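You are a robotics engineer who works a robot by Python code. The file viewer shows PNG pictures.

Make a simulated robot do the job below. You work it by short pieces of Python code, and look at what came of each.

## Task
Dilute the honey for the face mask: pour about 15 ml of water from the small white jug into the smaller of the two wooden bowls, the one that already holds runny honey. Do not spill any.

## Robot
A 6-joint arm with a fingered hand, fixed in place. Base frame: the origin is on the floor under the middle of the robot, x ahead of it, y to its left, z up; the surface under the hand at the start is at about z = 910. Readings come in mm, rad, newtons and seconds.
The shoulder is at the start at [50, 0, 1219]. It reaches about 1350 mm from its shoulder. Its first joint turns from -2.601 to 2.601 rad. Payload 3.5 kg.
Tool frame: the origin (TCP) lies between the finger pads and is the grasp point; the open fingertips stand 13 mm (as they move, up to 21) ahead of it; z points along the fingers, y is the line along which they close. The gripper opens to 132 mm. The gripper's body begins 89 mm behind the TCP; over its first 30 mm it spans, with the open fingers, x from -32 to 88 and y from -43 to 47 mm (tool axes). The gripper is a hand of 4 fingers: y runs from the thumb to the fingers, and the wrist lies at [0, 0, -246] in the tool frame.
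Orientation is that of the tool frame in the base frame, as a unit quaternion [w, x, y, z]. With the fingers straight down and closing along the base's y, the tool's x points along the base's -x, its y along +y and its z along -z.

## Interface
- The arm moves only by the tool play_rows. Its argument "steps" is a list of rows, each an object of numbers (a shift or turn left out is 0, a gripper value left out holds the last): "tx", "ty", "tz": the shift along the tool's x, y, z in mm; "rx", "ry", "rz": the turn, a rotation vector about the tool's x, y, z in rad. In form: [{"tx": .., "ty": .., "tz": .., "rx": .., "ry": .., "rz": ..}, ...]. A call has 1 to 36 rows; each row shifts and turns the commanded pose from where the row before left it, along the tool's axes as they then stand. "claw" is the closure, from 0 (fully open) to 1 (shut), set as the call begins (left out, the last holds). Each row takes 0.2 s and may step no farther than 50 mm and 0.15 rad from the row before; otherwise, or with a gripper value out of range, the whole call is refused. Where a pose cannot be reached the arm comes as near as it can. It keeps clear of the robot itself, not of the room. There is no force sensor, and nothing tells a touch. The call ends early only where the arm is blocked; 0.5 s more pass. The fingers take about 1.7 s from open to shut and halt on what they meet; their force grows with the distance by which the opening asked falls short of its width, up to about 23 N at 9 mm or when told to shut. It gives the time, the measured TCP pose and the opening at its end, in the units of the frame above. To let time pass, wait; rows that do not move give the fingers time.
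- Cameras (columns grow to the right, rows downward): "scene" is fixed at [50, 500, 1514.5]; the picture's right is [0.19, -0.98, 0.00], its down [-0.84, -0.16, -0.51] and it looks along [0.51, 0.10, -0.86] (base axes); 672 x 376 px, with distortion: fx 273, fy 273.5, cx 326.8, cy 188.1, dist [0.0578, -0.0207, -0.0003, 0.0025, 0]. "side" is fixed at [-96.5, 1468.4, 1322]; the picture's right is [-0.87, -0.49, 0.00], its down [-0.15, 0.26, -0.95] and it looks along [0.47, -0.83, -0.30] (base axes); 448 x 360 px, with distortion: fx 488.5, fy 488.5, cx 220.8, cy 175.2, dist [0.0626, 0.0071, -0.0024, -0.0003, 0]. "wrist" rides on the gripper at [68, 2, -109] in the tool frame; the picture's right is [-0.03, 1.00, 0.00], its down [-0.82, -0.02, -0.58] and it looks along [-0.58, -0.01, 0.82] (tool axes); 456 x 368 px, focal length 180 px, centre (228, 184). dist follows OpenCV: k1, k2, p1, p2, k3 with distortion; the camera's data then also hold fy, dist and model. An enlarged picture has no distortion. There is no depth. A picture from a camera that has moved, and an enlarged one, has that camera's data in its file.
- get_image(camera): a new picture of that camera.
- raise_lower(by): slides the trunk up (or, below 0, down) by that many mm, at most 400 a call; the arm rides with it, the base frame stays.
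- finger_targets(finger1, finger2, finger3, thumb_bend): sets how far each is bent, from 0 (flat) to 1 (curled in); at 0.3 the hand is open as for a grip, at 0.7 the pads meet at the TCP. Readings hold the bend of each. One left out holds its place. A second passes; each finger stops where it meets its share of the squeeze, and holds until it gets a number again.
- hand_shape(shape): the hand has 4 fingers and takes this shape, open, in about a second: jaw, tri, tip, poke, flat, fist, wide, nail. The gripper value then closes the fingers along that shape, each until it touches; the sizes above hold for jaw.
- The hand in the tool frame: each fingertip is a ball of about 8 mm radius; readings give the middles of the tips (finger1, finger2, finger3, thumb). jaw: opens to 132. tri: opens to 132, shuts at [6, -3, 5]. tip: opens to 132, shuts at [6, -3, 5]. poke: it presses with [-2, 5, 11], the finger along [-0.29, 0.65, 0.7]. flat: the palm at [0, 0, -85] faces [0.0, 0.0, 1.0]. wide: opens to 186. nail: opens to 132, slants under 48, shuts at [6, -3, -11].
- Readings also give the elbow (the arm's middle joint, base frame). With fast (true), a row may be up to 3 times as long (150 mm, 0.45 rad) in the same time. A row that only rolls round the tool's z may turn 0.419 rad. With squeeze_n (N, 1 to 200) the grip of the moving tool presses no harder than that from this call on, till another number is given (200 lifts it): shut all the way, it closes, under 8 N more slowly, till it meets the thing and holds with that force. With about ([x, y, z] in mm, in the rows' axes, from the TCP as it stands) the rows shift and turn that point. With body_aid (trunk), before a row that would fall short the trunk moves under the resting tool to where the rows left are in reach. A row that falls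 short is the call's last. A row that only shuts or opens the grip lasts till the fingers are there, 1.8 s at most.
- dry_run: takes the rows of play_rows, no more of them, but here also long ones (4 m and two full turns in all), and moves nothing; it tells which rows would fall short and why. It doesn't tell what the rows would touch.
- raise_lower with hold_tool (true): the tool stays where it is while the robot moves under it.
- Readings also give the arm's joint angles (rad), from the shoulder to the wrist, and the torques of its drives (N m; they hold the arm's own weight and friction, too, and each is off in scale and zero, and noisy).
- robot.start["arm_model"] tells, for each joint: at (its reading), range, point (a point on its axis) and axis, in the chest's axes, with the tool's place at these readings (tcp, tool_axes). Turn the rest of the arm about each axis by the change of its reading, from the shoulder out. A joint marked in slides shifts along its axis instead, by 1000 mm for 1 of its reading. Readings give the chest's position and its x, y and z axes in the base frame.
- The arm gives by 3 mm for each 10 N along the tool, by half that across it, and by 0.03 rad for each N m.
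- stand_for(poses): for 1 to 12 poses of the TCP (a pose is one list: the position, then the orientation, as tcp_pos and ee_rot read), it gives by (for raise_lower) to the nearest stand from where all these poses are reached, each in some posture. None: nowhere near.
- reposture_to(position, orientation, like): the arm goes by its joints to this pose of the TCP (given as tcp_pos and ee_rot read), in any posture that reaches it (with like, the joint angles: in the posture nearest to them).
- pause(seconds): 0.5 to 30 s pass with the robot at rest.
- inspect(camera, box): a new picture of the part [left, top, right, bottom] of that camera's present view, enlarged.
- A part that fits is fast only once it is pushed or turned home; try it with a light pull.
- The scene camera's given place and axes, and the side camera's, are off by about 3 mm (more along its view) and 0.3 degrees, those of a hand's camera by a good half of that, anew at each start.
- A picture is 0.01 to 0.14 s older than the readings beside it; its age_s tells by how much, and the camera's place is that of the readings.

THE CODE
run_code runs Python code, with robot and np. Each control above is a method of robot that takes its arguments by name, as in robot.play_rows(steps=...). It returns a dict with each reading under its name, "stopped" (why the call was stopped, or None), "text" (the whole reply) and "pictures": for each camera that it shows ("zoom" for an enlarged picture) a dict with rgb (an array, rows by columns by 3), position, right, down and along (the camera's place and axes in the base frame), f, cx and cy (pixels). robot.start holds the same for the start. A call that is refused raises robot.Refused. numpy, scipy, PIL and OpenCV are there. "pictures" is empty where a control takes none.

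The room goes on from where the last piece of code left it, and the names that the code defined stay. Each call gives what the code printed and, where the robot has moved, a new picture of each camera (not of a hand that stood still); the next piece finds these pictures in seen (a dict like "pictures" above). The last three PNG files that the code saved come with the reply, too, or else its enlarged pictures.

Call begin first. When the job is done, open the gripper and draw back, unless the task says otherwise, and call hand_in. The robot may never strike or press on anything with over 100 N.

Request:
begin()

```text
The code runs in /workdir/runs/start0.
clock: 0.0
tcp_pos: [765.2, 192.4, 973.2]
ee_rot: [0.0, 0.0, 1.0, 0.0]
gripper_width: 132.0
shape: jaw
bend: [0.3, 0.3, 0.3, 0.3]
fingertips: [[18.2, 74.0, 5.2], [-17.5, 74.7, 5.1], [-17.5, -73.4, 4.6], [17.9, -75.0, 4.2]]
joint angles: [-0.264, 0.0, 0.126, 0.134, 0.0, -1.571, -1.307]
joint torques: [-0.08, -0.03, 0.01, 0.02, 0.01, -0.04, 0.0]
elbow: [667.9, 166.1, 1218.0]
trunk travel left (down, up): [-884.0, 86.0]
chest position: [0.8, -0.8, 1218.7]
chest axes: [[1.0, 0.0, 0.0], [0.0, 1.0, 0.0], [0.0, 0.0, 1.0]]
at 0 s; pictures: scene, wrist, side
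```

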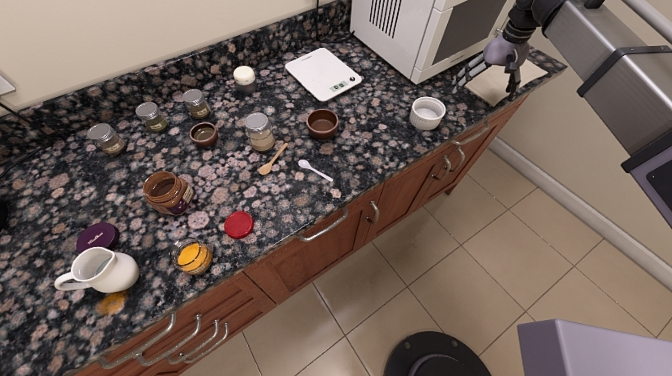

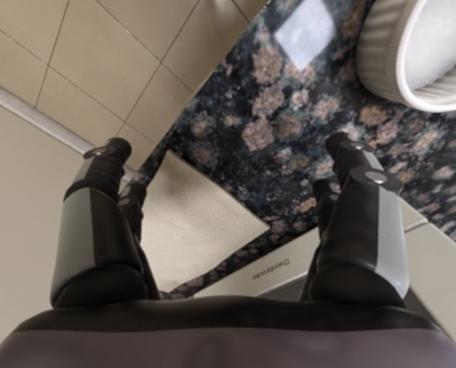

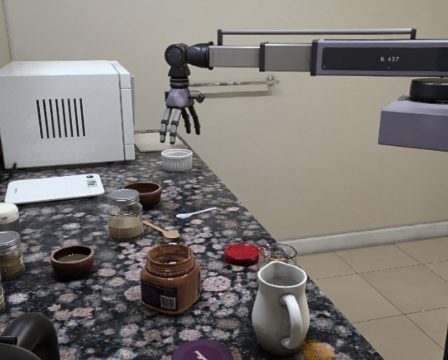

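```python
import json
print({k:v for k,v in robot.start.items() if k not in('pictures','text')})
for c,p in robot.start['pictures'].items():
    print(c,{k:v for k,v in p.items() if k!='rgb'})
from PIL import Image
def save(p,name):
    Image.fromarray(p['rgb']).save(name)
r1=robot.inspect(camera='scene',box=[40,215,170,325]); 
r2=robot.inspect(camera='side',box=[230,245,340,360]); 
r3=robot.inspect(camera='scene',box=[165,100,245,165]); 
for r in (r1,r2,r3):
    print({k:v for k,v in r['pictures']['zoom'].items() if k!='rgb'}, r['pictures']['zoom']['rgb'].shape)
```

```text
{'stopped': None, 'clock': 0.0, 'tcp_pos': [765.2, 192.4, 973.2], 'ee_rot': [0.0, 0.0, 1.0, 0.0], 'gripper_width': 132.0, 'shape': 'jaw', 'bend': [0.3, 0.3, 0.3, 0.3], 'fingertips': [[18.2, 74.0, 5.2], [-17.5, 74.7, 5.1], [-17.5, -73.4, 4.6], [17.9, -75.0, 4.2]], 'joint angles': [-0.264, 0.0, 0.126, 0.134, 0.0, -1.571, -1.307], 'joint torques': [-0.08, -0.03, 0.01, 0.02, 0.01, -0.04, 0.0], 'elbow': [667.9, 166.1, 1218.0], 'trunk travel left (down, up)': [-884.0, 86.0], 'chest position': [0.8, -0.8, 1218.7], 'chest axes': [[1.0, 0.0, 0.0], [0.0, 1.0, 0.0], [0.0, 0.0, 1.0]], 'arm_model': {'at': [-0.26302, 0.0, 0.12566, 0.13474, 0.0, -1.5708, -1.30778], 'range': [[-2.56563, 2.56563], [0.0, 0.0], [0.0, 0.31416], [0.0, 0.31416], [-2.86234, 2.86234], [-2.00713, 2.00713], [-3.00197, 3.00197]], 'point': [[50.0, 0.0, -110.0], [50.0, 0.0, 0.0], [518.9, 126.3, 0.0], [668.3, 166.5, 0.0], [668.3, 166.5, 0.0], [764.8, 192.5, 0.0], [764.8, 192.5, -65.0]], 'axis': [[0.0, 0.0, -1.0], [0.0, 0.0, 0.0], [0.9656, 0.26, 0.0], [0.9656, 0.26, 0.0], [0.9656, 0.26, 0.0], [0.26, -0.9656, 0.0001], [0.0, -0.0001, -1.0]], 'slides': [False, False, True, True, False, False, False], 'tcp': [764.8, 192.5, -246.4], 'tool_axes': [[-1.0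, 0.0, 0.0], [0.0, 1.0, -0.0001], [0.0, -0.0001, -1.0]]}}
scene {'position': array([  50. ,  500. , 1514.5]), 'right': array([ 0.1892, -0.9819,  0.    ]), 'down': array([-0.842 , -0.1622, -0.5146]), 'along': array([ 0.5053,  0.0974, -0.8575]), 'f': 273.0, 'cx': 326.8, 'cy': 188.1, 'fy': 273.5, 'dist': array([ 0.0578, -0.0207, -0.0003,  0.0025,  0.    ]), 'model': 'radial', 'age_s': 0.019}
wrist {'position': array([ 695.4,  193.6, 1082.7]), 'right': array([ 2.530e-02,  9.997e-01, -4.000e-04]), 'down': array([ 0.8157, -0.0204,  0.5782]), 'along': array([ 0.578 , -0.0149, -0.8159]), 'f': 179.7, 'cx': 228.0, 'cy': 184.0, 'age_s': 0.018}
side {'position': array([ -96.5, 1468.4, 1322. ]), 'right': array([-0.8717, -0.49  ,  0.    ]), 'down': array([-0.1455,  0.2588, -0.9549]), 'along': array([ 0.4679, -0.8324, -0.2969]), 'f': 488.5, 'cx': 220.8, 'cy': 175.2, 'fy': 488.5, 'dist': array([ 0.0626,  0.0071, -0.0024, -0.0003,  0.    ]), 'model': 'radial', 'age_s': 0.035}
{'position': array([  50. ,  500. , 1514.5]), 'right': array([ 0.1892, -0.9819,  0.    ]), 'down': array([-0.842 , -0.1622, -0.5146]), 'along': array([ 0.5053,  0.0974, -0.8575]), 'f': 958.2, 'cx': 1094.1, 'cy': -91.7, 'age_s': 0.019} (378, 672, 3)
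{'position': array([ -96.5, 1468.4, 1322. ]), 'right': array([-0.8717, -0.49  ,  0.    ]), 'down': array([-0.1455,  0.2588, -0.9549]), 'along': array([ 0.4679, -0.8324, -0.2969]), 'f': 1534.6, 'cx': 23.0, 'cy': -218.7, 'age_s': 0.035} (358, 448, 3)
{'position': array([  50. ,  500. , 1514.5]), 'right': array([ 0.1892, -0.9819,  0.    ]), 'down': array([-0.842 , -0.1622, -0.5146]), 'along': array([ 0.5053,  0.0974, -0.8575]), 'f': 1600.2, 'cx': 1042.1, 'cy': 510.5, 'age_s': 0.019} (378, 672, 3)
at 0 s; pictures: 002_zoom.png, 003_zoom.png, 004_zoom.png
```

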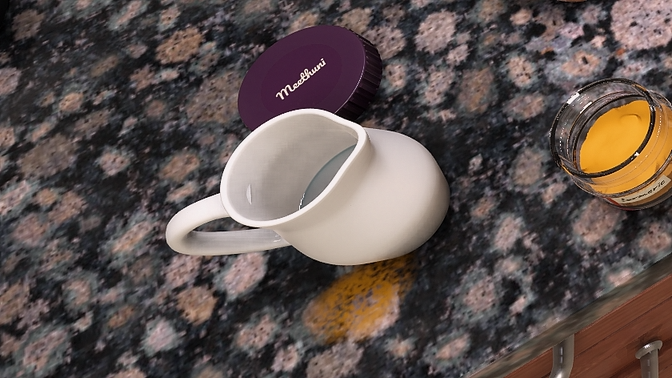

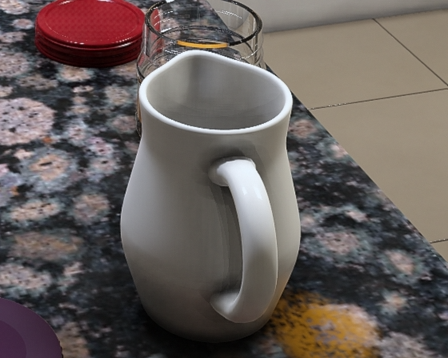

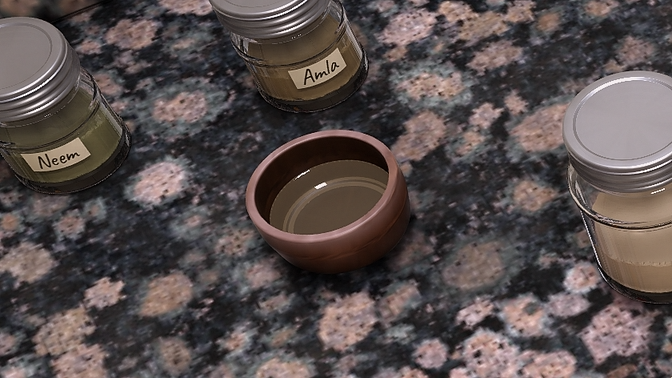

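```python
import cv2
from scipy.spatial.transform import Rotation as Rot
def ray(p,u,v):
    f=p['f']; fy=p.get('fy',f)
    if p.get('dist') is not None:
        K=np.array([[f,0,p['cx']],[0,fy,p['cy']],[0,0,1.]])
        x,y=cv2.undistortPoints(np.array([[[u,v]]],float),K,np.array(p['dist']))[0,0]
    else:
        x=(u-p['cx'])/f; y=(v-p['cy'])/fy
    d=x*np.array(p['right'])+y*np.array(p['down'])+np.array(p['along'])
    return np.array(p['position'],float), d/np.linalg.norm(d)
def onz(p,u,v,z):
    o,d=ray(p,u,v); return o+d*(z-o[2])/d[2]
def proj(p,X):
    X=np.atleast_2d(X)-p['position']
    c=np.stack([X@p['right'],X@p['down'],X@p['along']],1)
    x=c[:,0]/c[:,2]; y=c[:,1]/c[:,2]
    if p.get('dist') is not None:
        k1,k2,p1,p2,k3=p['dist']; r2=x*x+y*y
        s=1+k1*r2+k2*r2**2+k3*r2**3
        x,y=x*s+2*p1*x*y+p2*(r2+2*x*x), y*s+p1*(r2+2*y*y)+2*p2*x*y
    return np.stack([p['f']*x+p['cx'],p.get('fy',p['f'])*y+p['cy']],1)
def tri(*obs):
    A=np.zeros((3,3));b=np.zeros(3);L=[]
    for p,u,v in obs:
        o,d=ray(p,u,v);M=np.eye(3)-np.outer(d,d);A+=M;b+=M@o;L.append((o,M))
    X=np.linalg.solve(A,b)
    return X.round(1),[round(float(np.linalg.norm(M@(X-o))),1) for o,M in L]
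def zoom(cam,box):
    return robot.inspect(camera=cam,box=[int(b) for b in box])['pictures']['zoom']
def show(p,name,s=2,pts=None,crop=None):
    im=p['rgb'] if isinstance(p,dict) else p
    im=cv2.resize(np.ascontiguousarray(im),None,fx=s,fy=s,interpolation=cv2.INTER_CUBIC)
    if pts is not None:
        for i,P in enumerate(pts):
            col=[(0,255,0),(255,0,0),(0,128,255),(255,255,0),(255,0,255),(0,255,255)][i%6]
            for u,v in proj(p,P):
                if abs(u)<1e4 and abs(v)<1e4: cv2.circle(im,(int(round((u+.5)*s-.5)),int(round((v+.5)*s-.5))),1,col,-1)
    if crop is not None:
        im=im[int(crop[1]*s):int(crop[3]*s),int(crop[0]*s):int(crop[2]*s)]
    Image.fromarray(im).save(name)
zj1=r1['pictures']['zoom'];zj2=r2['pictures']['zoom'];zb1=r3['pictures']['zoom']
zb2=zoom('side',[35,230,110,290])
zo=zoom('scene',[290,95,355,150])
print('spout',tri((zj1,362,129),(zj2,188,51)))
print('bowl',tri((zb1,323,187),(zb2,224,143)))
show(zb2,'a.png');show(zo,'b.png',1)
show(robot.start['pictures']['scene'],'c.png',2)
```

```text
spout (array([ 134.5,  914. , 1015.3]), [0.8, 0.8])
bowl (array([494.9, 930.7, 946.1]), [0.5, 0.5])
at 0 s; pictures: a.png, b.png, c.png
```

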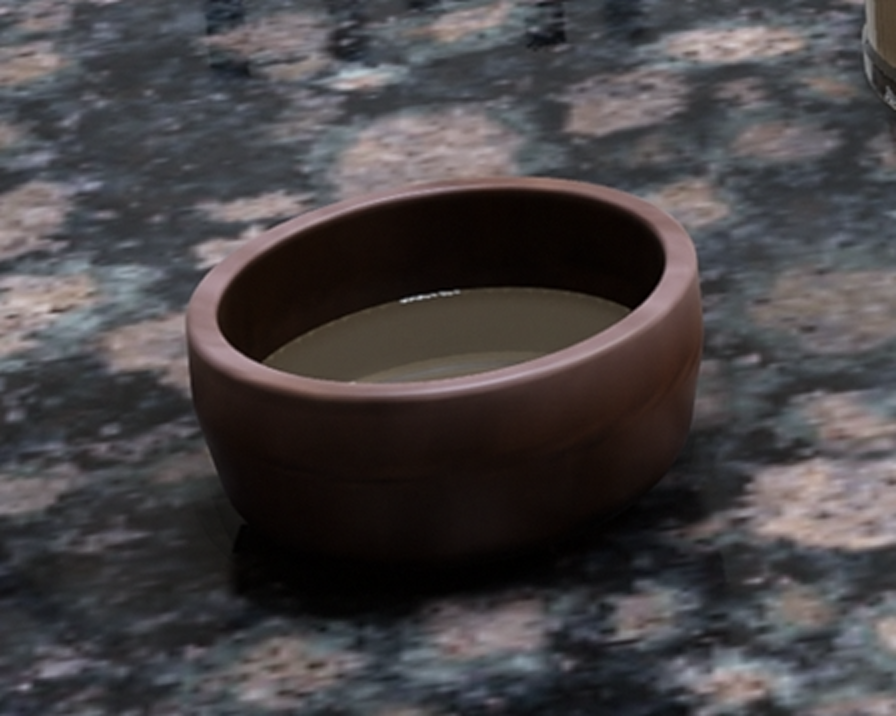

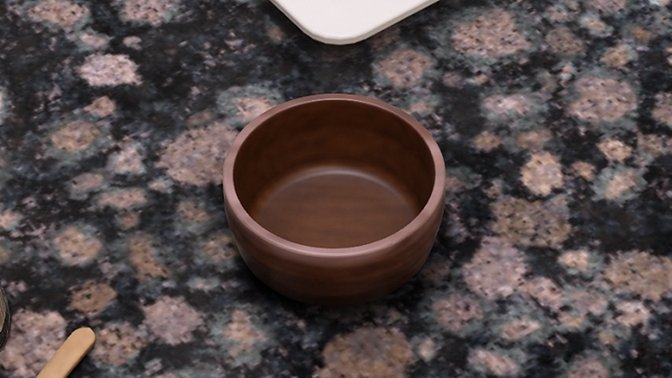

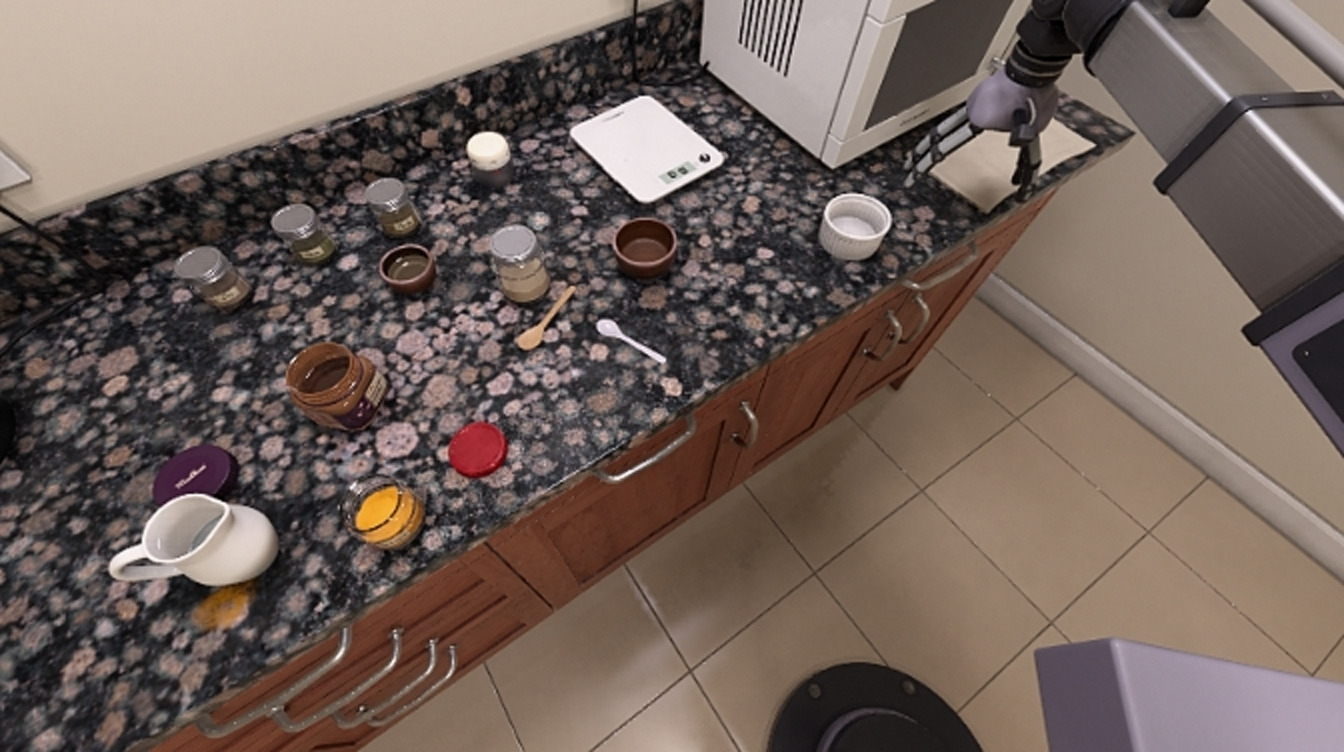

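```python
zj3=zoom('scene',[50,238,145,300])
zj4=zoom('side',[243,255,321,358])
show(zj3,'a.png',2);show(zj4,'b.png',2.5)
for p in (zj3,zj4): print(p['f'],p['cx'],p['cy'])
S=robot.start['pictures']['scene']
for n,(u,v,z) in dict(honeyjar=(162,185,990),turm=(192,254,960),purple=(97,238,922),red=(239,224,920),jar=(257,122,990),amla=(192,96,975),neem=(146,110,975),j3=(99,131,975),scale=(323,74,925),bigbowl=(322,120,955),ram=(428,107,955),edge1=(100,356,910),edge2=(400,168,910),mw=(417,83,920)).items():
    print(n,onz(S,u,v,z).round())
```

```text
1694.0 1722.5 -299.9
1714.6 9.9 -279.4
honeyjar [297. 921. 990.]
turm [170. 805. 960.]
purple [ 175. 1047.  922.]
red [265. 751. 920.]
jar [521. 776. 990.]
amla [594. 994. 975.]
neem [ 517. 1091.  975.]
j3 [ 424. 1167.  975.]
scale [828. 663. 925.]
bigbowl [595. 619. 955.]
ram [699. 331. 955.]
edge1 [-27. 912. 910.]
edge2 [505. 388. 910.]
mw [844. 356. 920.]
at 0 s; pictures: a.png, b.png
```

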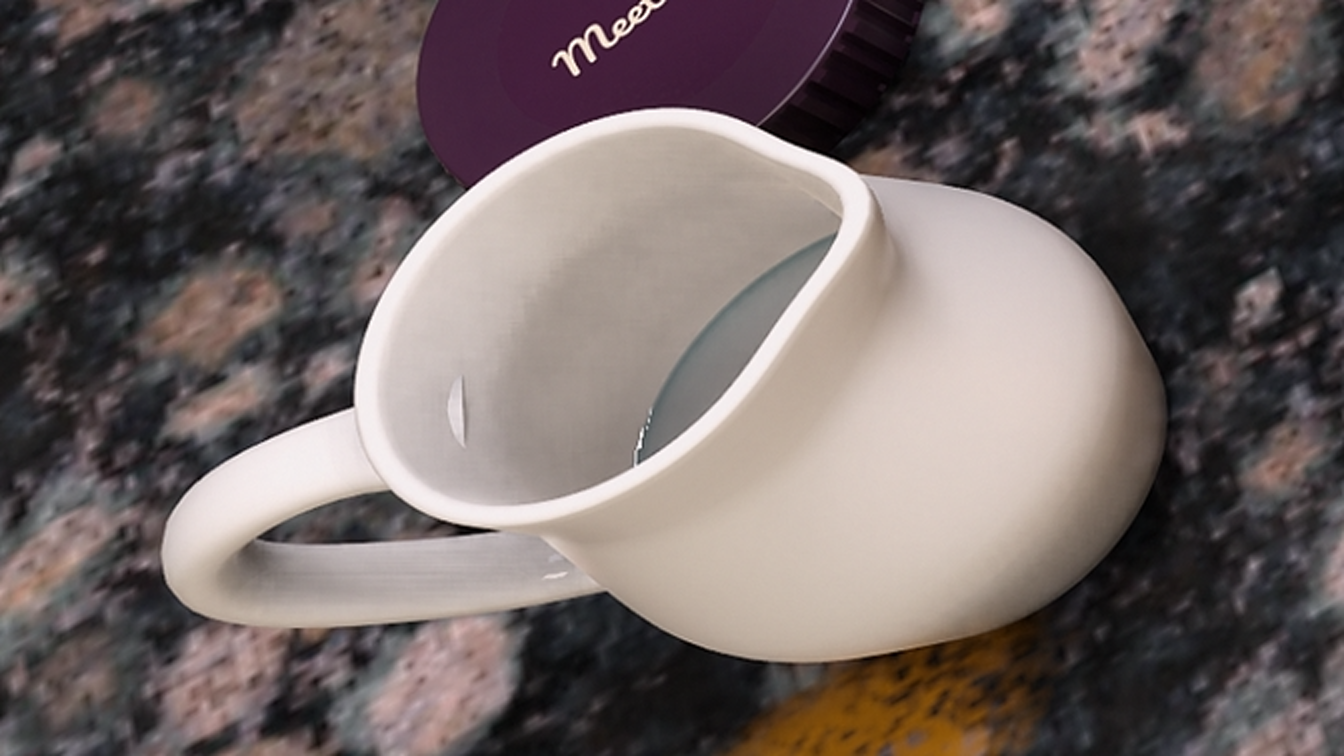

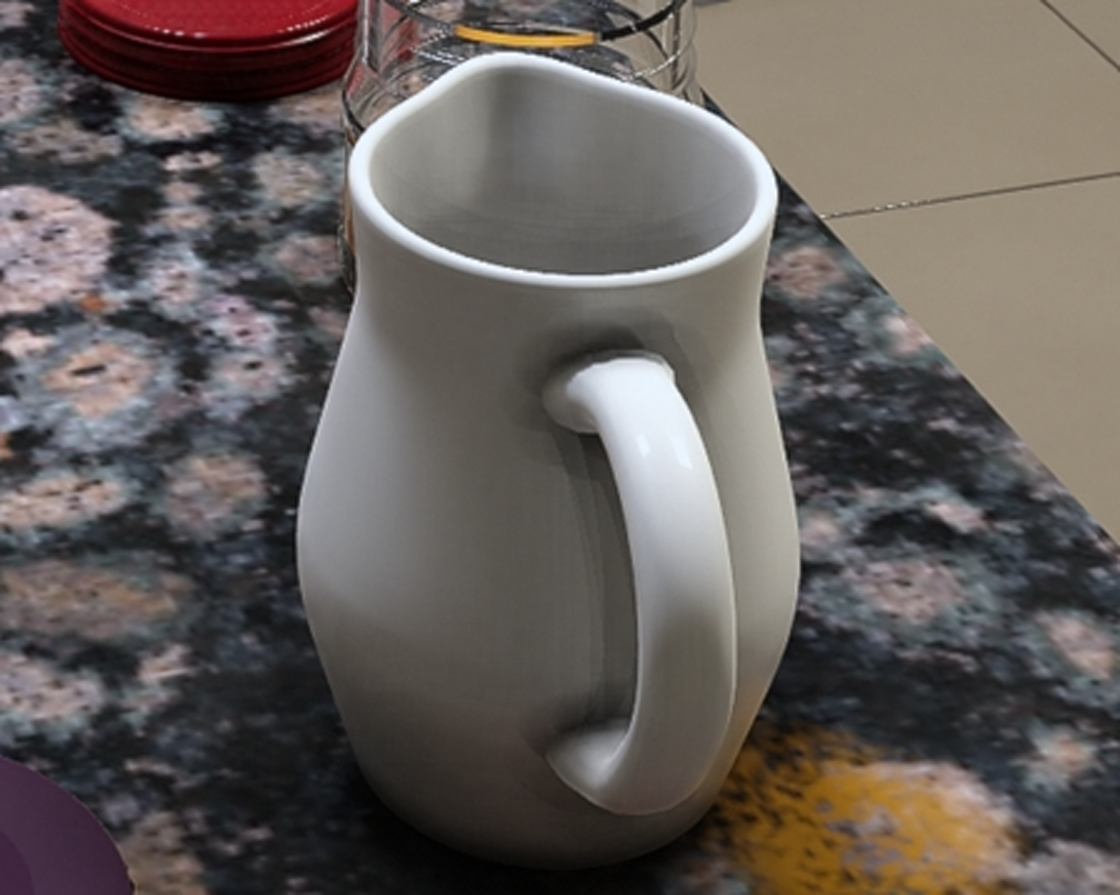

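```python
from scipy.optimize import least_squares
from scipy.interpolate import PchipInterpolator
def un(pts,s): return (np.array(pts,float)+.5)/s-.5
def fitcircle(obs,x0,fix=None):
    def res(x):
        o=[]
        for p,pts in obs:
            for u,v in pts:
                X=onz(p,u,v,x[2]); o.append(np.hypot(X[0]-x[0],X[1]-x[1])-x[3])
        return o
    s=least_squares(res,x0); return s.x.round(2),np.std(s.fun).round(2)
in1=un([(668,125),(600,135),(540,163),(470,208),(420,262),(388,330),(378,390),(385,440),(410,478),(450,498),(510,505),(580,493),(640,463),(700,418)],2)
in2=un([(371,175),(385,208),(430,242),(500,266),(580,274),(660,266),(720,244),(752,210),(757,185),(740,150)],2.5)
print(fitcircle([(zj3,in1),(zj4,in2)],[120,945,1012,30]))
print('spout inner',tri((zj3,*un((841,200),2)),(zj4,*un((505,66),2.5))))
print('spout outer',tri((zj3,*un((866,184),2)),(zj4,*un((503,52),2.5))))
print('handle top attach',tri((zj3,*un((372,452),2)),(zj4,*un((620,375),2.5))))
sil1=un([(880,177),(940,182),(1000,202),(1060,233),(1110,290),(1150,360),(1167,425),(1155,490),(1120,550),(1070,595),(1000,630),(900,652),(800,662),(730,655),(660,630),(610,595),(575,565)],2)
sil2=un([(355,270),(352,320),(335,375),(315,440),(300,510),(298,560),(308,620),(330,680),(352,750),(380,800),(440,840),(500,860),(560,866),(640,856),(700,822),(735,770),(770,690),(795,610),(801,560),(795,490),(780,420),(765,350),(761,300),(768,250)],2.5)
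zk=np.array([910,914,925,940,955,970,985,998,1012.])
def sd(p,pts,c,rk,zk):
    zz=np.linspace(zk[0],zk[-1],200); rr=PchipInterpolator(zk,rk)(zz)
    out=[]
    for u,v in pts:
        o,d=ray(p,u,v); X=o+np.outer((zz-o[2])/d[2],d)
        out.append(np.min(np.hypot(X[:,0]-c[0],X[:,1]-c[1])-rr))
    return np.array(out)
def res(x):
    return np.r_[sd(zj3,sil1,x[:2],x[2:],zk),sd(zj4,sil2,x[:2],x[2:],zk),0.1*np.diff(x[3:],2),0.3*(x[2]-x[3]+3)]
s=least_squares(res,[120,945,28,30,35,40,40,36,32,30,32.]); print(s.x.round(1),np.std(s.fun))
jx=s.x
def ring(c,z,r,n=90):
    a=np.linspace(0,2*np.pi,n,endpoint=False); return np.stack([c[0]+r*np.cos(a),c[1]+r*np.sin(a),z+0*a],1)
pts=[ring(jx[:2],z,r) for z,r in zip(zk,jx[2:])]
show(zj3,'a.png',2,pts);show(zj4,'b.png',2,pts)
```

```text
(array([ 109.71,  942.84, 1014.97,   28.27]), np.float64(0.34))
spout inner (array([ 131.2,  914.9, 1014.9]), [1.1, 1.1])
spout outer (array([ 133.5,  911.8, 1015.6]), [1.6, 1.6])
handle top attach (array([  87.2,  971.7, 1003.3]), [0.9, 0.9])
[109.6 941.8  19.1  25.5  30.9  35.1  37.5  34.9  30.7  29.7  30.8] 0.47612474771342417
at 0 s; pictures: a.png, b.png
```

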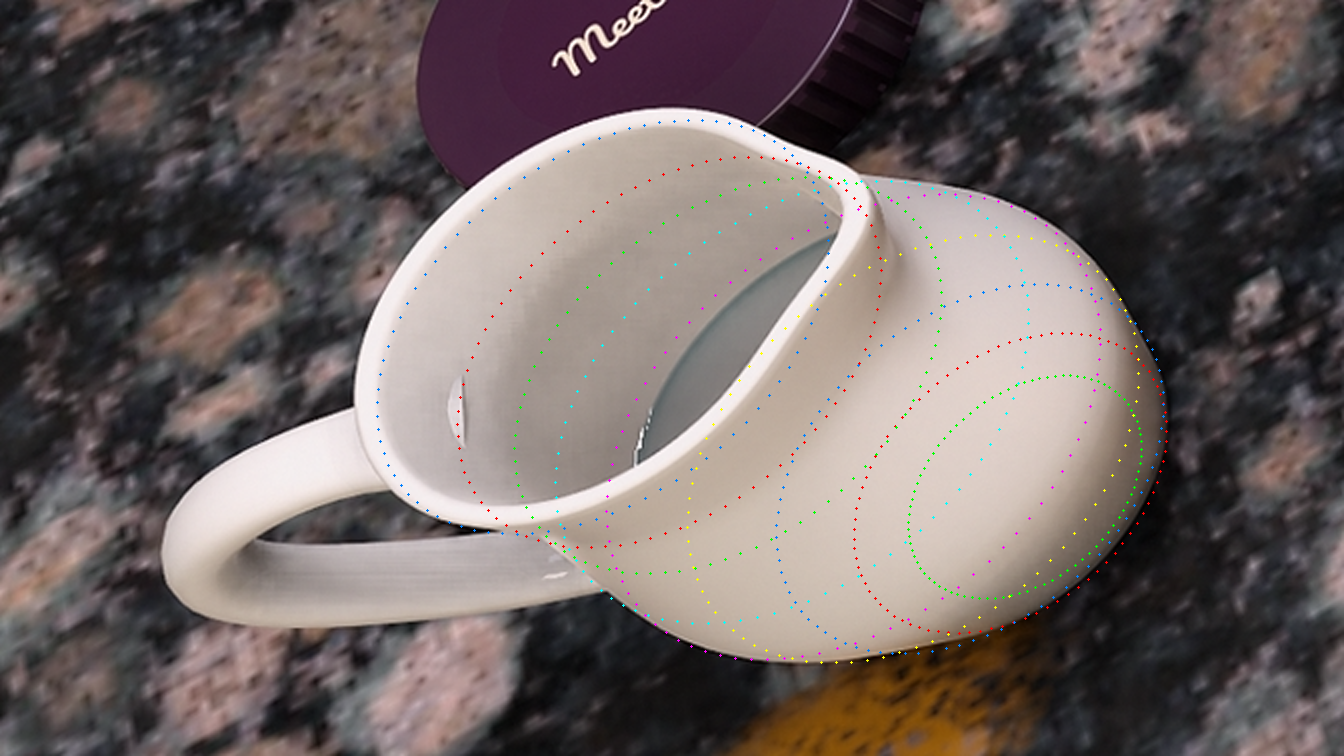

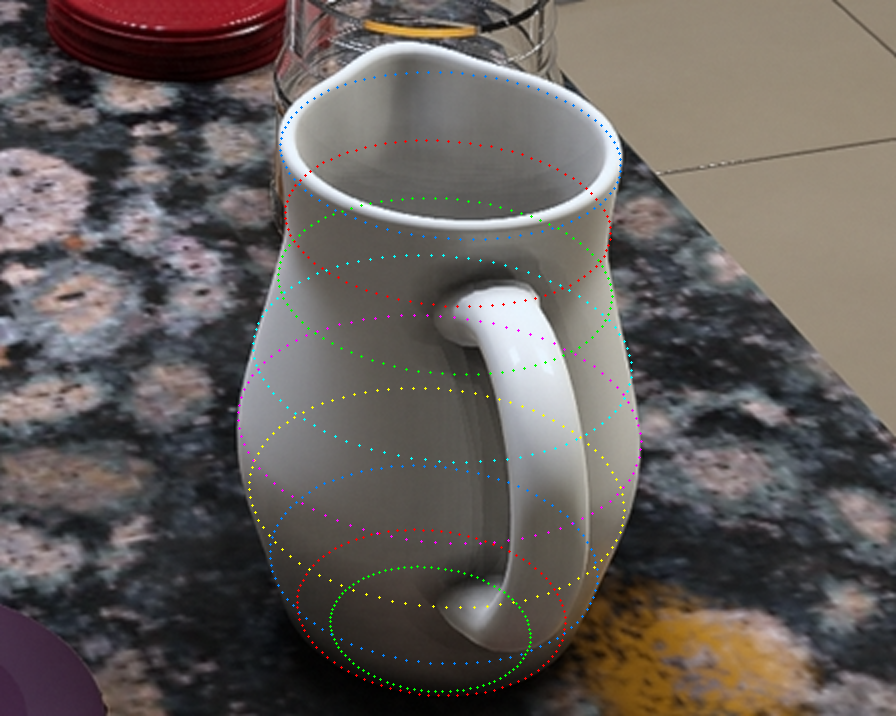

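```python
BOXS=[176,118,232,150]
B0=zoom('scene',BOXS)
BOXD=[45,238,101,284]
D0=zoom('side',BOXD)
print(B0['f'],D0['f'])
def gam(p,g=0.6):
    q=dict(p); q['rgb']=(255*(p['rgb']/255.)**g).astype(np.uint8); return q
show(gam(B0),'a.png',2);show(gam(D0),'b.png',2.5)
w=un([(828,240),(780,265),(730,305),(690,350),(660,400),(640,450)],2)
for z in (945,950,955,960):
    print(z,[round(float(np.hypot(*(onz(zj3,u,v,z)[:2]-[109.7,942.5]))),1) for u,v in w])
```

```text
3240.2 3814.6
945 [40.0, 41.0, 41.5, 41.5, 41.1, 40.7]
950 [36.5, 37.1, 37.3, 37.2, 36.9, 36.7]
955 [33.2, 33.3, 33.1, 32.9, 32.7, 32.8]
960 [30.1, 29.7, 29.0, 28.6, 28.5, 29.1]
at 0 s; pictures: a.png, b.png
```

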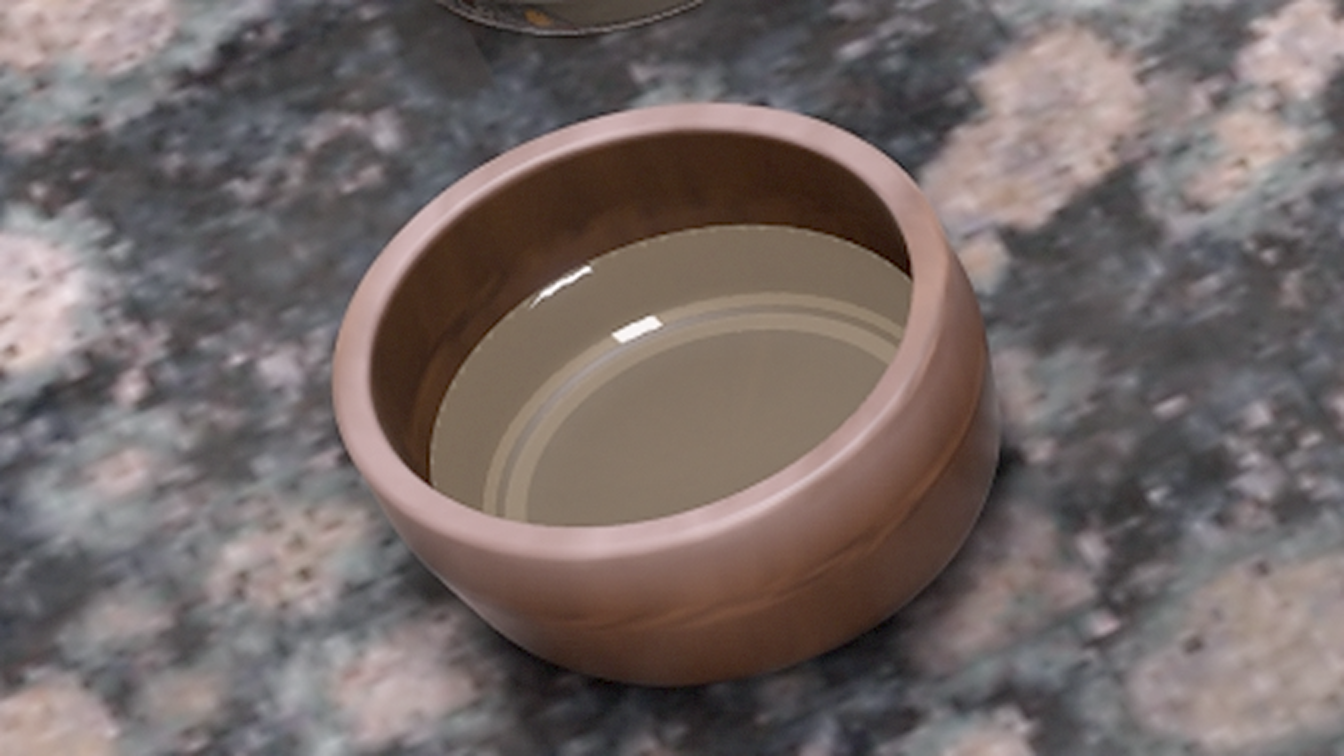

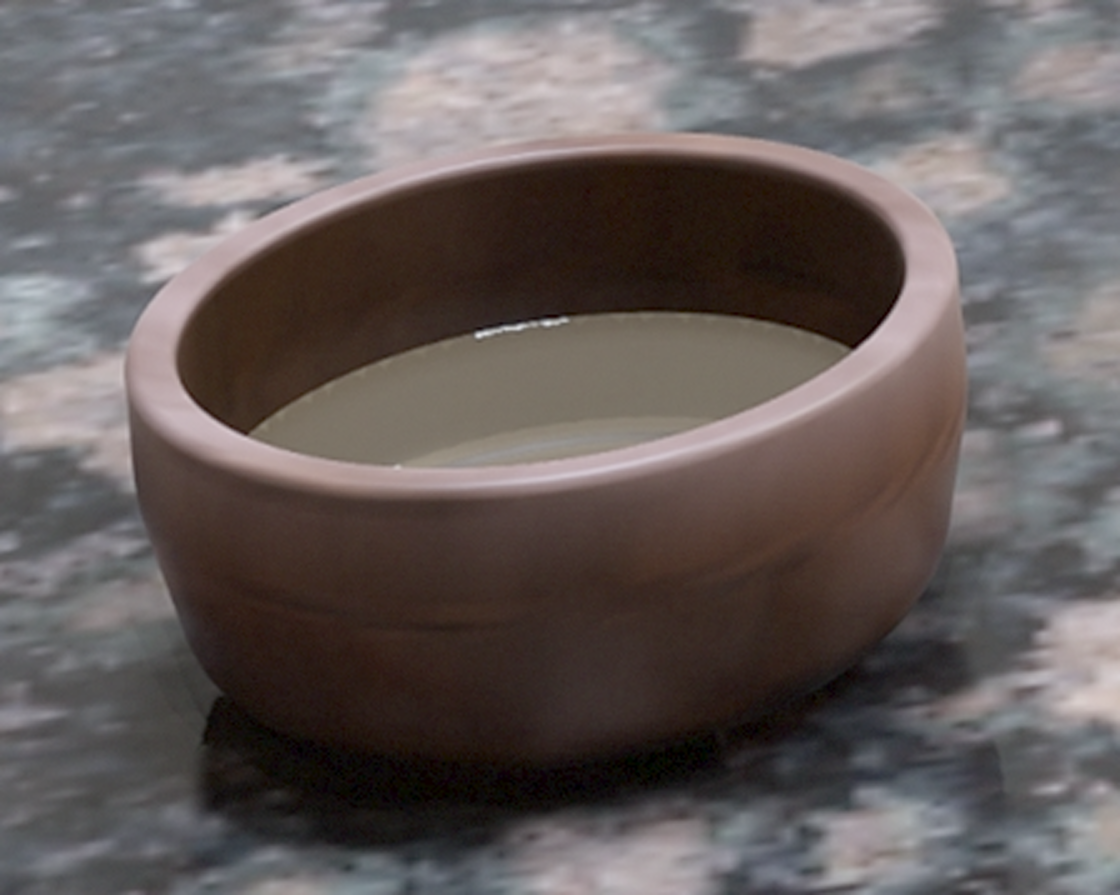

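```python
bi1=un([(371,375),(385,310),(430,245),(500,190),(600,143),(700,128),(780,138),(850,172),(900,230),(914,290),(900,350),(850,418),(780,470),(700,508),(600,527),(520,521),(450,497),(400,452)],2)
bi2=un([(177,362),(200,310),(260,260),(350,213),(450,180),(550,160),(660,153),(760,163),(850,193),(895,232),(905,272),(885,320),(830,367),(740,412),(640,444),(540,462),(440,468),(340,462),(260,440),(200,404)],2.5)
bc,e=fitcircle([(B0,bi1),(D0,bi2)],[495,931,946,30]);print(bc,e)
bo1=un([(333,385),(350,305),(400,235),(480,172),(580,123),(700,102),(790,112),(870,148),(925,200)],2)
bo2=un([(126,370),(150,305),(220,240),(330,192),(450,157),(560,139),(680,133),(790,148),(880,177),(940,225)],2.5)
print(fitcircle([(B0,bo1),(D0,bo2)],[495,931,946,35]))
h1=un([(430,470),(438,405),(470,355),(520,308),(590,264),(660,238),(740,224),(810,229),(870,250),(905,272)],2)
h2=un([(255,430),(320,387),(400,353),(480,330),(570,316),(660,311),(750,318),(820,334),(848,347)],2.5)
print(fitcircle([(B0,h1),(D0,h2)],[495,931,930,29]))
def fitlevel(p,pts,c):
    s=least_squares(lambda x:[np.hypot(*(onz(p,u,v,x[0])[:2]-c[:2]))-x[1] for u,v in pts],[930,28]); return s.x.round(2),np.std(s.fun).round(2)
print(fitlevel(B0,h1,bc),fitlevel(D0,h2,bc))
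# jug volume model
prof=PchipInterpolator([912,916,925,940,955,970,985,998,1012,1016],[24,26.5,30.9,35.1,37.5,34.9,30.7,29.7,30.8,31.2])
g=np.mgrid[-40:40.1:1,-40:40.1:1,917.5:1015:1].reshape(3,-1).T
rr=np.hypot(g[:,0],g[:,1]); an=np.arctan2(g[:,1],g[:,0])
sp=7*np.exp(-(an/0.35)**2)*np.clip((g[:,2]-995)/20,0,1)**1.5
G=g[rr<prof(g[:,2])-3+sp]
print('cap',len(G)/1e3,'fill',[(z,(G[:,2]<z).sum()/1e3) for z in (952,953,954,955)])
def hold(th):
    t=np.radians(th); h=(G[:,2]-1015)*np.cos(t)-(G[:,0]-35.5)*np.sin(t); return (h<0).sum()/1e3
print([(t,hold(t)) for t in range(50,86,2)])
```

```text
[495.68 931.41 946.45  30.54] 0.94
(array([495.67, 931.51, 946.15,  35.38]), np.float64(0.76))
(array([495.73, 931.27, 929.97,  31.7 ]), np.float64(0.57))
(array([931.32,  30.78]), np.float64(0.34)) (array([930.8 ,  30.17]), np.float64(0.56))
cap 278.331 fill [(952, np.float64(102.111)), (953, np.float64(105.824)), (954, np.float64(109.553)), (955, np.float64(113.298))]
[(50, np.float64(163.605)), (52, np.float64(153.858)), (54, np.float64(143.615)), (56, np.float64(132.801)), (58, np.float64(121.411)), (60, np.float64(109.646)), (62, np.float64(97.882)), (64, np.float64(86.401)), (66, np.float64(75.229)), (68, np.float64(64.674)), (70, np.float64(54.44)), (72, np.float64(45.019)), (74, np.float64(36.152)), (76, np.float64(28.11)), (78, np.float64(20.568)), (80, np.float64(13.949)), (82, np.float64(8.417)), (84, np.float64(4.056))]
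at 0 s; pictures: none, as the robot has not moved
```

```python
from scipy.spatial.transform import Slerp
def fitc_z(p,pts,z):
    P=np.array([onz(p,u,v,z)[:2] for u,v in pts])
    s=least_squares(lambda x:np.hypot(*(P-x[:2]).T)-x[2],[*P.mean(0),30]); return s.x.round(2),np.std(s.fun).round(2)
cS=fitc_z(B0,bi1,946.4);cD=fitc_z(D0,bi2,946.4);print(cS,cD)
print(fitlevel(B0,h1,cS[0]),fitlevel(D0,h2,cD[0]))
last=robot.start
def pose(r=None):
    r=r or last
    q=r['ee_rot']; return np.array(r['tcp_pos'],float),Rot.from_quat([q[1],q[2],q[3],q[0]])
def quat(R):
    q=R.as_quat(); return [float(q[3]),float(q[0]),float(q[1]),float(q[2])]
def ori(daz,tilt):
    a=np.radians(daz); d=np.array([np.cos(a),np.sin(a),0]); x=-d; z=np.array([0,0,-1.]); y=np.cross(z,x)
    R0=Rot.from_matrix(np.stack([x,y,z],1))
    return Rot.from_rotvec(np.cross([0,0,1.],d)*np.radians(tilt))*R0
def rows_from(P0,R0,poses):
    rows=[]
    for P,R in poses:
        t=R0.inv().apply(P-P0); w=(R0.inv()*R).as_rotvec()
        rows.append(dict(zip(('tx','ty','tz','rx','ry','rz'),map(float,[*t,*w])))); P0,R0=P,R
    return rows
def interp(P0,R0,P1,R1,step=30,ast=0.1,about=np.zeros(3),ease=True,n=None):
    ang=(R0.inv()*R1).magnitude(); k=1.5 if ease else 1
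    if n is None: n=max(1,int(np.ceil(k*max(np.linalg.norm(P1-P0)/step,ang/ast))))
    s=np.arange(1,n+1)/n
    if ease: s=s*s*(3-2*s)
    sl=Slerp([0,1],Rot.concatenate([R0,R1])); A0=P0+R0.apply(about);A1=P1+R1.apply(about)
    out=[]
    for t in s:
        R=sl(min(t,1.)); out.append((A0+(A1-A0)*t-R.apply(about),R))
    return out
def report(r):
    print('t',r['clock'],'pos',r['tcp_pos'],'q',r['ee_rot'],'w',r['gripper_width'],'stop',r['stopped'],'j',r['joint angles'],'chest',r['chest position'][2])
def play(rows,**kw):
    global last
    for i in range(0,len(rows),36):
        last=robot.play_rows(steps=rows[i:i+36],**kw)
        if last['stopped']: print('STOPPED',last['text']); break
    return last
def goto(P1,R1,step=30,ast=0.1,about=np.zeros(3),ease=True,n=None,**kw):
    P0,R0=pose()
    r=play(rows_from(P0,R0,interp(P0,R0,np.array(P1,float),R1,step,ast,about,ease,n)),**kw); report(r); return r
last=robot.raise_lower(by=84); print(last['text'])
P0,R0=pose()
rows=rows_from(P0,R0,interp(P0,R0,np.array([110,942,1056.]),ori(-52.5,0),45,0.1))
print(len(rows)); print(robot.dry_run(steps=rows)['text'])
```

```text
(array([496.94, 931.89,  30.72]), np.float64(0.18)) (array([494.65, 930.92,  30.39]), np.float64(0.38))
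(array([930.31,  30.7 ]), np.float64(0.22)) (array([931.26,  29.67]), np.float64(0.09))
clock: 1.5
tcp_pos: [764.9, 192.8, 1056.6]
ee_rot: [0.0, 0.0, 1.0, 0.0]
gripper_width: 132.0
shape: jaw
bend: [0.3, 0.3, 0.3, 0.3]
fingertips: [[18.2, 74.0, 5.2], [-17.5, 74.7, 5.1], [-17.5, -73.4, 4.6], [17.9, -75.0, 4.2]]
joint angles: [-0.264, 0.0, 0.126, 0.134, 0.0, -1.571, -1.307]
joint torques: [0.15, -0.03, -0.24, -0.1, 0.0, -0.04, 0.0]
elbow: [669.3, 168.8, 1302.7]
trunk travel left (down, up): [-968.0, 2.0]
chest position: [0.4, -0.7, 1302.1]
chest axes: [[1.0, 0.0, -0.0001], [0.0, 1.0, -0.0001], [0.0001, 0.0001, 1.0]]
34
would fall short: row 16 (row 16: the arm can't take that pose from this posture; short by 11.0 mm and 0.017 rad; another posture of the arm reaches the last pose; with body_aid the robot looks for a place from which the rows are in reach)
fingertips at the last pose, as now bent (base frame): [[157.0, 1001.0, 1052.0], [179.0, 972.0, 1052.0], [62.0, 882.0, 1052.0], [40.0, 911.0, 1052.0]]
at 2 s; pictures: scene, wrist, side
```

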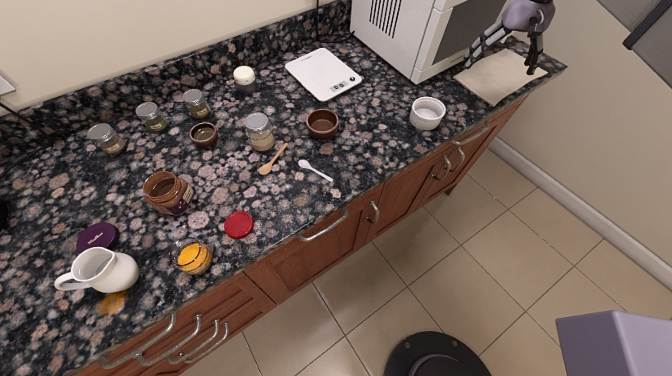

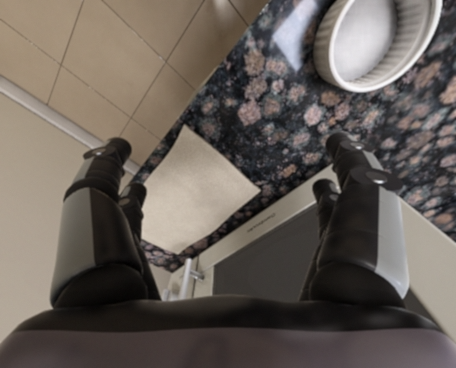

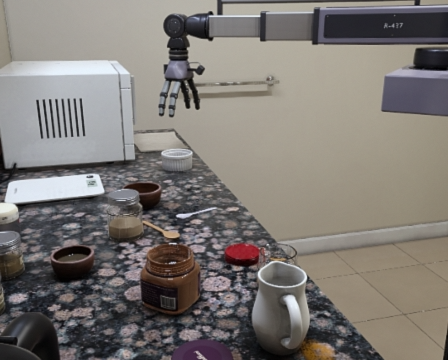

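```python
def dry(poses,P0=None,R0=None):
    if P0 is None: P0,R0=pose()
    r=robot.dry_run(steps=rows_from(P0,R0,poses)); return r['text']
P0,R0=pose()
def arc(P0,R0,P1,R1,n):
    a0=np.arctan2(P0[1],P0[0]-50);a1=np.arctan2(P1[1],P1[0]-50);r0=np.hypot(P0[0]-50,P0[1]);r1=np.hypot(P1[0]-50,P1[1])
    sl=Slerp([0,1],Rot.concatenate([R0,R1]));out=[]
    for i in range(1,n+1):
        s=i/n; s=s*s*(3-2*s); a=a0+(a1-a0)*s; r=r0+(r1-r0)*s
        out.append((np.array([50+r*np.cos(a),r*np.sin(a),P0[2]+(P1[2]-P0[2])*s]),sl(min(s,1))))
    return out
print(dry(arc(P0,R0,np.array([110,942,1056.]),ori(-52.5,0),36)))
for r in (700,650,600,550):
    a=np.radians(15); print(r,dry([(np.array([50+r*np.cos(a),r*np.sin(a),1056]),R0)])[:200])
print(robot.stand_for(poses=[[110,942,995]+quat(ori(-52.5,0))])['text'])
```

```text
would fall short: row 16 (row 16: the arm can't take that pose from this posture; short by 11.0 mm and 0.017 rad; another posture of the arm reaches the last pose; with body_aid the robot looks for a place from which the rows are in reach)
fingertips at the last pose, as now bent (base frame): [[158.0, 1001.0, 1052.0], [180.0, 972.0, 1052.0], [62.0, 882.0, 1052.0], [40.0, 911.0, 1052.0]]
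700 every row is in reach
fingertips at the last pose, as now bent (base frame): [[708.0, 255.0, 1051.0], [744.0, 255.0, 1051.0], [744.0, 107.0, 1051.0], [708.0, 107.0, 1051.0]]
650 every row is in reach
fingertips at the last pose, as now bent (base frame): [[660.0, 242.0, 1051.0], [696.0, 242.0, 1051.0], [696.0, 94.0, 1051.0], [660.0, 94.0, 1051.0]]
600 every row is in reach
fingertips at the last pose, as now bent (base frame): [[612.0, 229.0, 1051.0], [648.0, 229.0, 1051.0], [648.0, 81.0, 1051.0], [612.0, 81.0, 1051.0]]
550 every row is in reach
fingertips at the last pose, as now bent (base frame): [[563.0, 216.0, 1051.0], [599.0, 216.0, 1051.0], [599.0, 68.0, 1051.0], [563.0, 68.0, 1051.0]]
by: None
at 2 s; pictures: scene, wrist, side
```

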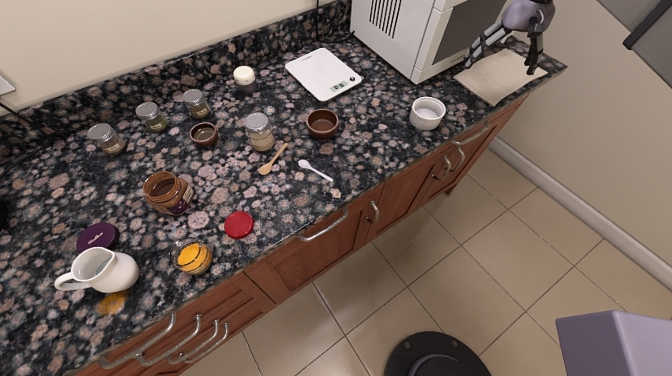

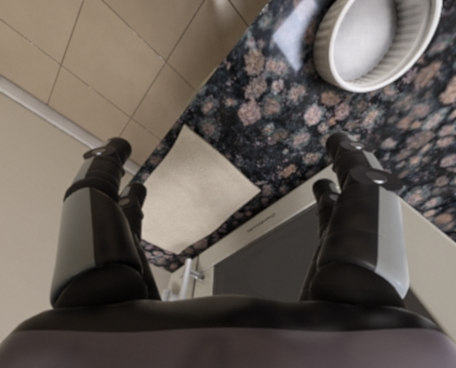

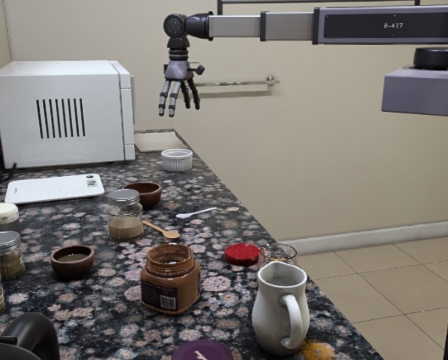

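```python
def short(t): return t.split('\n')[0][:260]
for az in (30,40,45,50,60,86):
    a=np.radians(az); 
    print('swing',az,short(dry(arc(P0,R0,np.array([50+740*np.cos(a),740*np.sin(a),1056]),Rot.from_rotvec([0,0,a-np.radians(15.1)])*R0,20))))
for d in (-30,-60,-90,-120):
    print('roll',d,short(dry(interp(P0,R0,P0,ori(d,0),n=20))))
for r in (800,900,950,1000,1100):
    a=np.radians(15); print(r,short(dry([(np.array([50+r*np.cos(a),r*np.sin(a),1056]),R0)])))
for z in (995,1020,1056):
    print(z,robot.stand_for(poses=[[110,942,z]+quat(ori(-52.5,0))])['text'])
```

```text
swing 30 every row is in reach
swing 40 every row is in reach
swing 45 every row is in reach
swing 50 every row is in reach
swing 60 every row is in reach
swing 86 every row is in reach
roll -30 every row is in reach
roll -60 every row is in reach
roll -90 every row is in reach
roll -120 every row is in reach
800 every row is in reach
900 every row is in reach
950 every row is in reach
1000 every row is in reach
1100 every row is in reach
995 by: None
1020 by: None
1056 by: 0.0
at 2 s; pictures: scene, wrist, side
```

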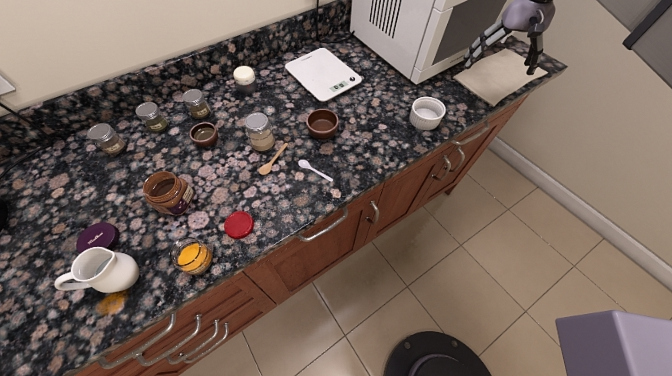

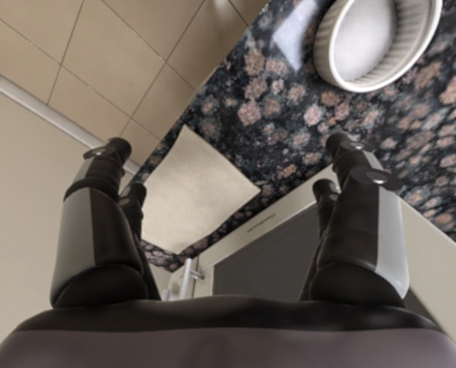

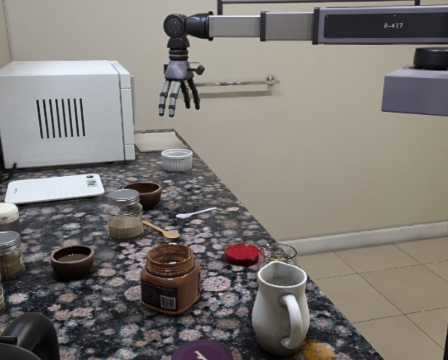

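```python
for dz in (-2,-5,-10,-20,-30,-40,-60,-100):
    print('dz',dz,short(dry(interp(P0,R0,P0+[0,0,dz],R0,n=10))))
for t in (10,20,30,45):
    print('tilt',t,short(dry(interp(P0,R0,P0,ori(0,t),n=10))))
for n in (20,28,36):
    print(n,short(dry(arc(P0,R0,np.array([110,942,1056.]),ori(-52.5,0),n))))
    print(n,short(dry(arc(P0,R0,np.array([110,942,P0[2]]),ori(-52.5,0),n))))
    print(n,short(dry(arc(P0,R0,np.array([110,942,1050]),ori(-52.5,0),n))))
print(pose())
```

```text
dz -2 every row is in reach
dz -5 every row is in reach
dz -10 would fall short: row 4, 6, 9 (row 4: the arm can't take that pose from this posture; short by 4.0 mm and 0.0 rad; no clear posture reaches the last pose from here; with body_aid the robot looks for a place from which the rows are in reach)
dz -20 would fall short: row 3, 5, 9 (row 3: the arm can't take that pose from this posture; short by 4.0 mm and 0.0 rad; no clear posture reaches the last pose from here; with body_aid the robot looks for a place from which the rows are in reach)
dz -30 would fall short: row 3, 4, 5, 6, 7, 8, 10 (row 3: the arm can't take that pose from this posture; short by 4.0 mm and 0.0 rad; no clear posture reaches the last pose from here; with body_aid the robot looks for a place from which the rows are in reach)
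dz -40 would fall short: row 2, 3, 4, 5, 6, 7, 8, 9 (row 2: the arm can't take that pose from this posture; short by 4.0 mm and 0.0 rad; no clear posture reaches the last pose from here; with body_aid the robot looks for a place from which the rows are in reach)
dz -60 would fall short: row 2, 3, 4, 5, 6, 7, 8, 9 (row 2: the arm can't take that pose from this posture; short by 6.0 mm and 0.0 rad; no clear posture reaches the last pose from here; with body_aid the robot looks for a place from which the rows are in reach)
dz -100 would fall short: row 2, 3, 4, 5, 6, 7, 8, 9 (row 2: the arm can't take that pose from this posture; short by 8.0 mm and 0.0 rad; the last pose is in reach with the trunk moved by -100.0 mm; with body_aid the robot looks for a place from which the rows are in 
tilt 10 every row is in reach
tilt 20 would fall short: row 5 (row 5: the arm can't take that pose from this posture; short by 2.0 mm and 0.052 rad; no clear posture reaches the last pose from here; it does with the tool turned by [0.0, -0.262, 0.0] rad about the base axes; with body_aid the robot
tilt 30 would fall short: row 4 (row 4: the arm can't take that pose from this posture; short by 2.0 mm and 0.07 rad; no clear posture reaches the last pose from here; it does with the tool turned by [0.0, -0.524, 0.0] rad about the base axes; with body_aid the robot 
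tilt 45 would fall short: row 4, 5, 6, 7, 8 (row 4: the arm can't take that pose from this posture; short by 2.0 mm and 0.052 rad; no clear posture reaches the last pose from here; with body_aid the robot looks for a place from which the rows are in reach)
20 every row is in reach
20 every row is in reach
20 would fall short: row 12, 13, 14, 15, 16, 17, 18, 19, 20 (row 12: the arm can't take that pose from this posture; short by 40.0 mm and 0.035 rad; no clear posture reaches the last pose from here; with body_aid the robot looks for a place from which the rows ar
28 every row is in reach
28 every row is in reach
28 would fall short: row 11, 15, 16, 17, 19, 20, 21, 22, 23, 24, 25, 26, 27, 28 (row 11: the arm can't take that pose from this posture; short by 34.0 mm and 0.017 rad; no clear posture reaches the last pose from here; with body_aid the robot looks for a place fr
36 would fall short: row 16 (row 16: the arm can't take that pose from this posture; short by 11.0 mm and 0.017 rad; another posture of the arm reaches the last pose; with body_aid the robot looks for a place from which the rows are in reach)
36 would fall short: row 16 (row 16: the arm can't take that pose from this posture; short by 11.0 mm and 0.017 rad; another posture of the arm reaches the last pose; with body_aid the robot looks for a place from which the rows are in reach)
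36 would fall short: row 20, 33 (row 20: the arm can't take that pose from this posture; short by 33.0 mm and 0.035 rad; no clear posture reaches the last pose from here; with body_aid the robot looks for a place from which the rows are in reach)
(array([ 764.9,  192.8, 1056.6]), Rotation.from_matrix(array([[-1.,  0.,  0.],
                            [ 0.,  1.,  0.],
                            [ 0.,  0., -1.]])))
at 2 s; pictures: scene, wrist, side
```

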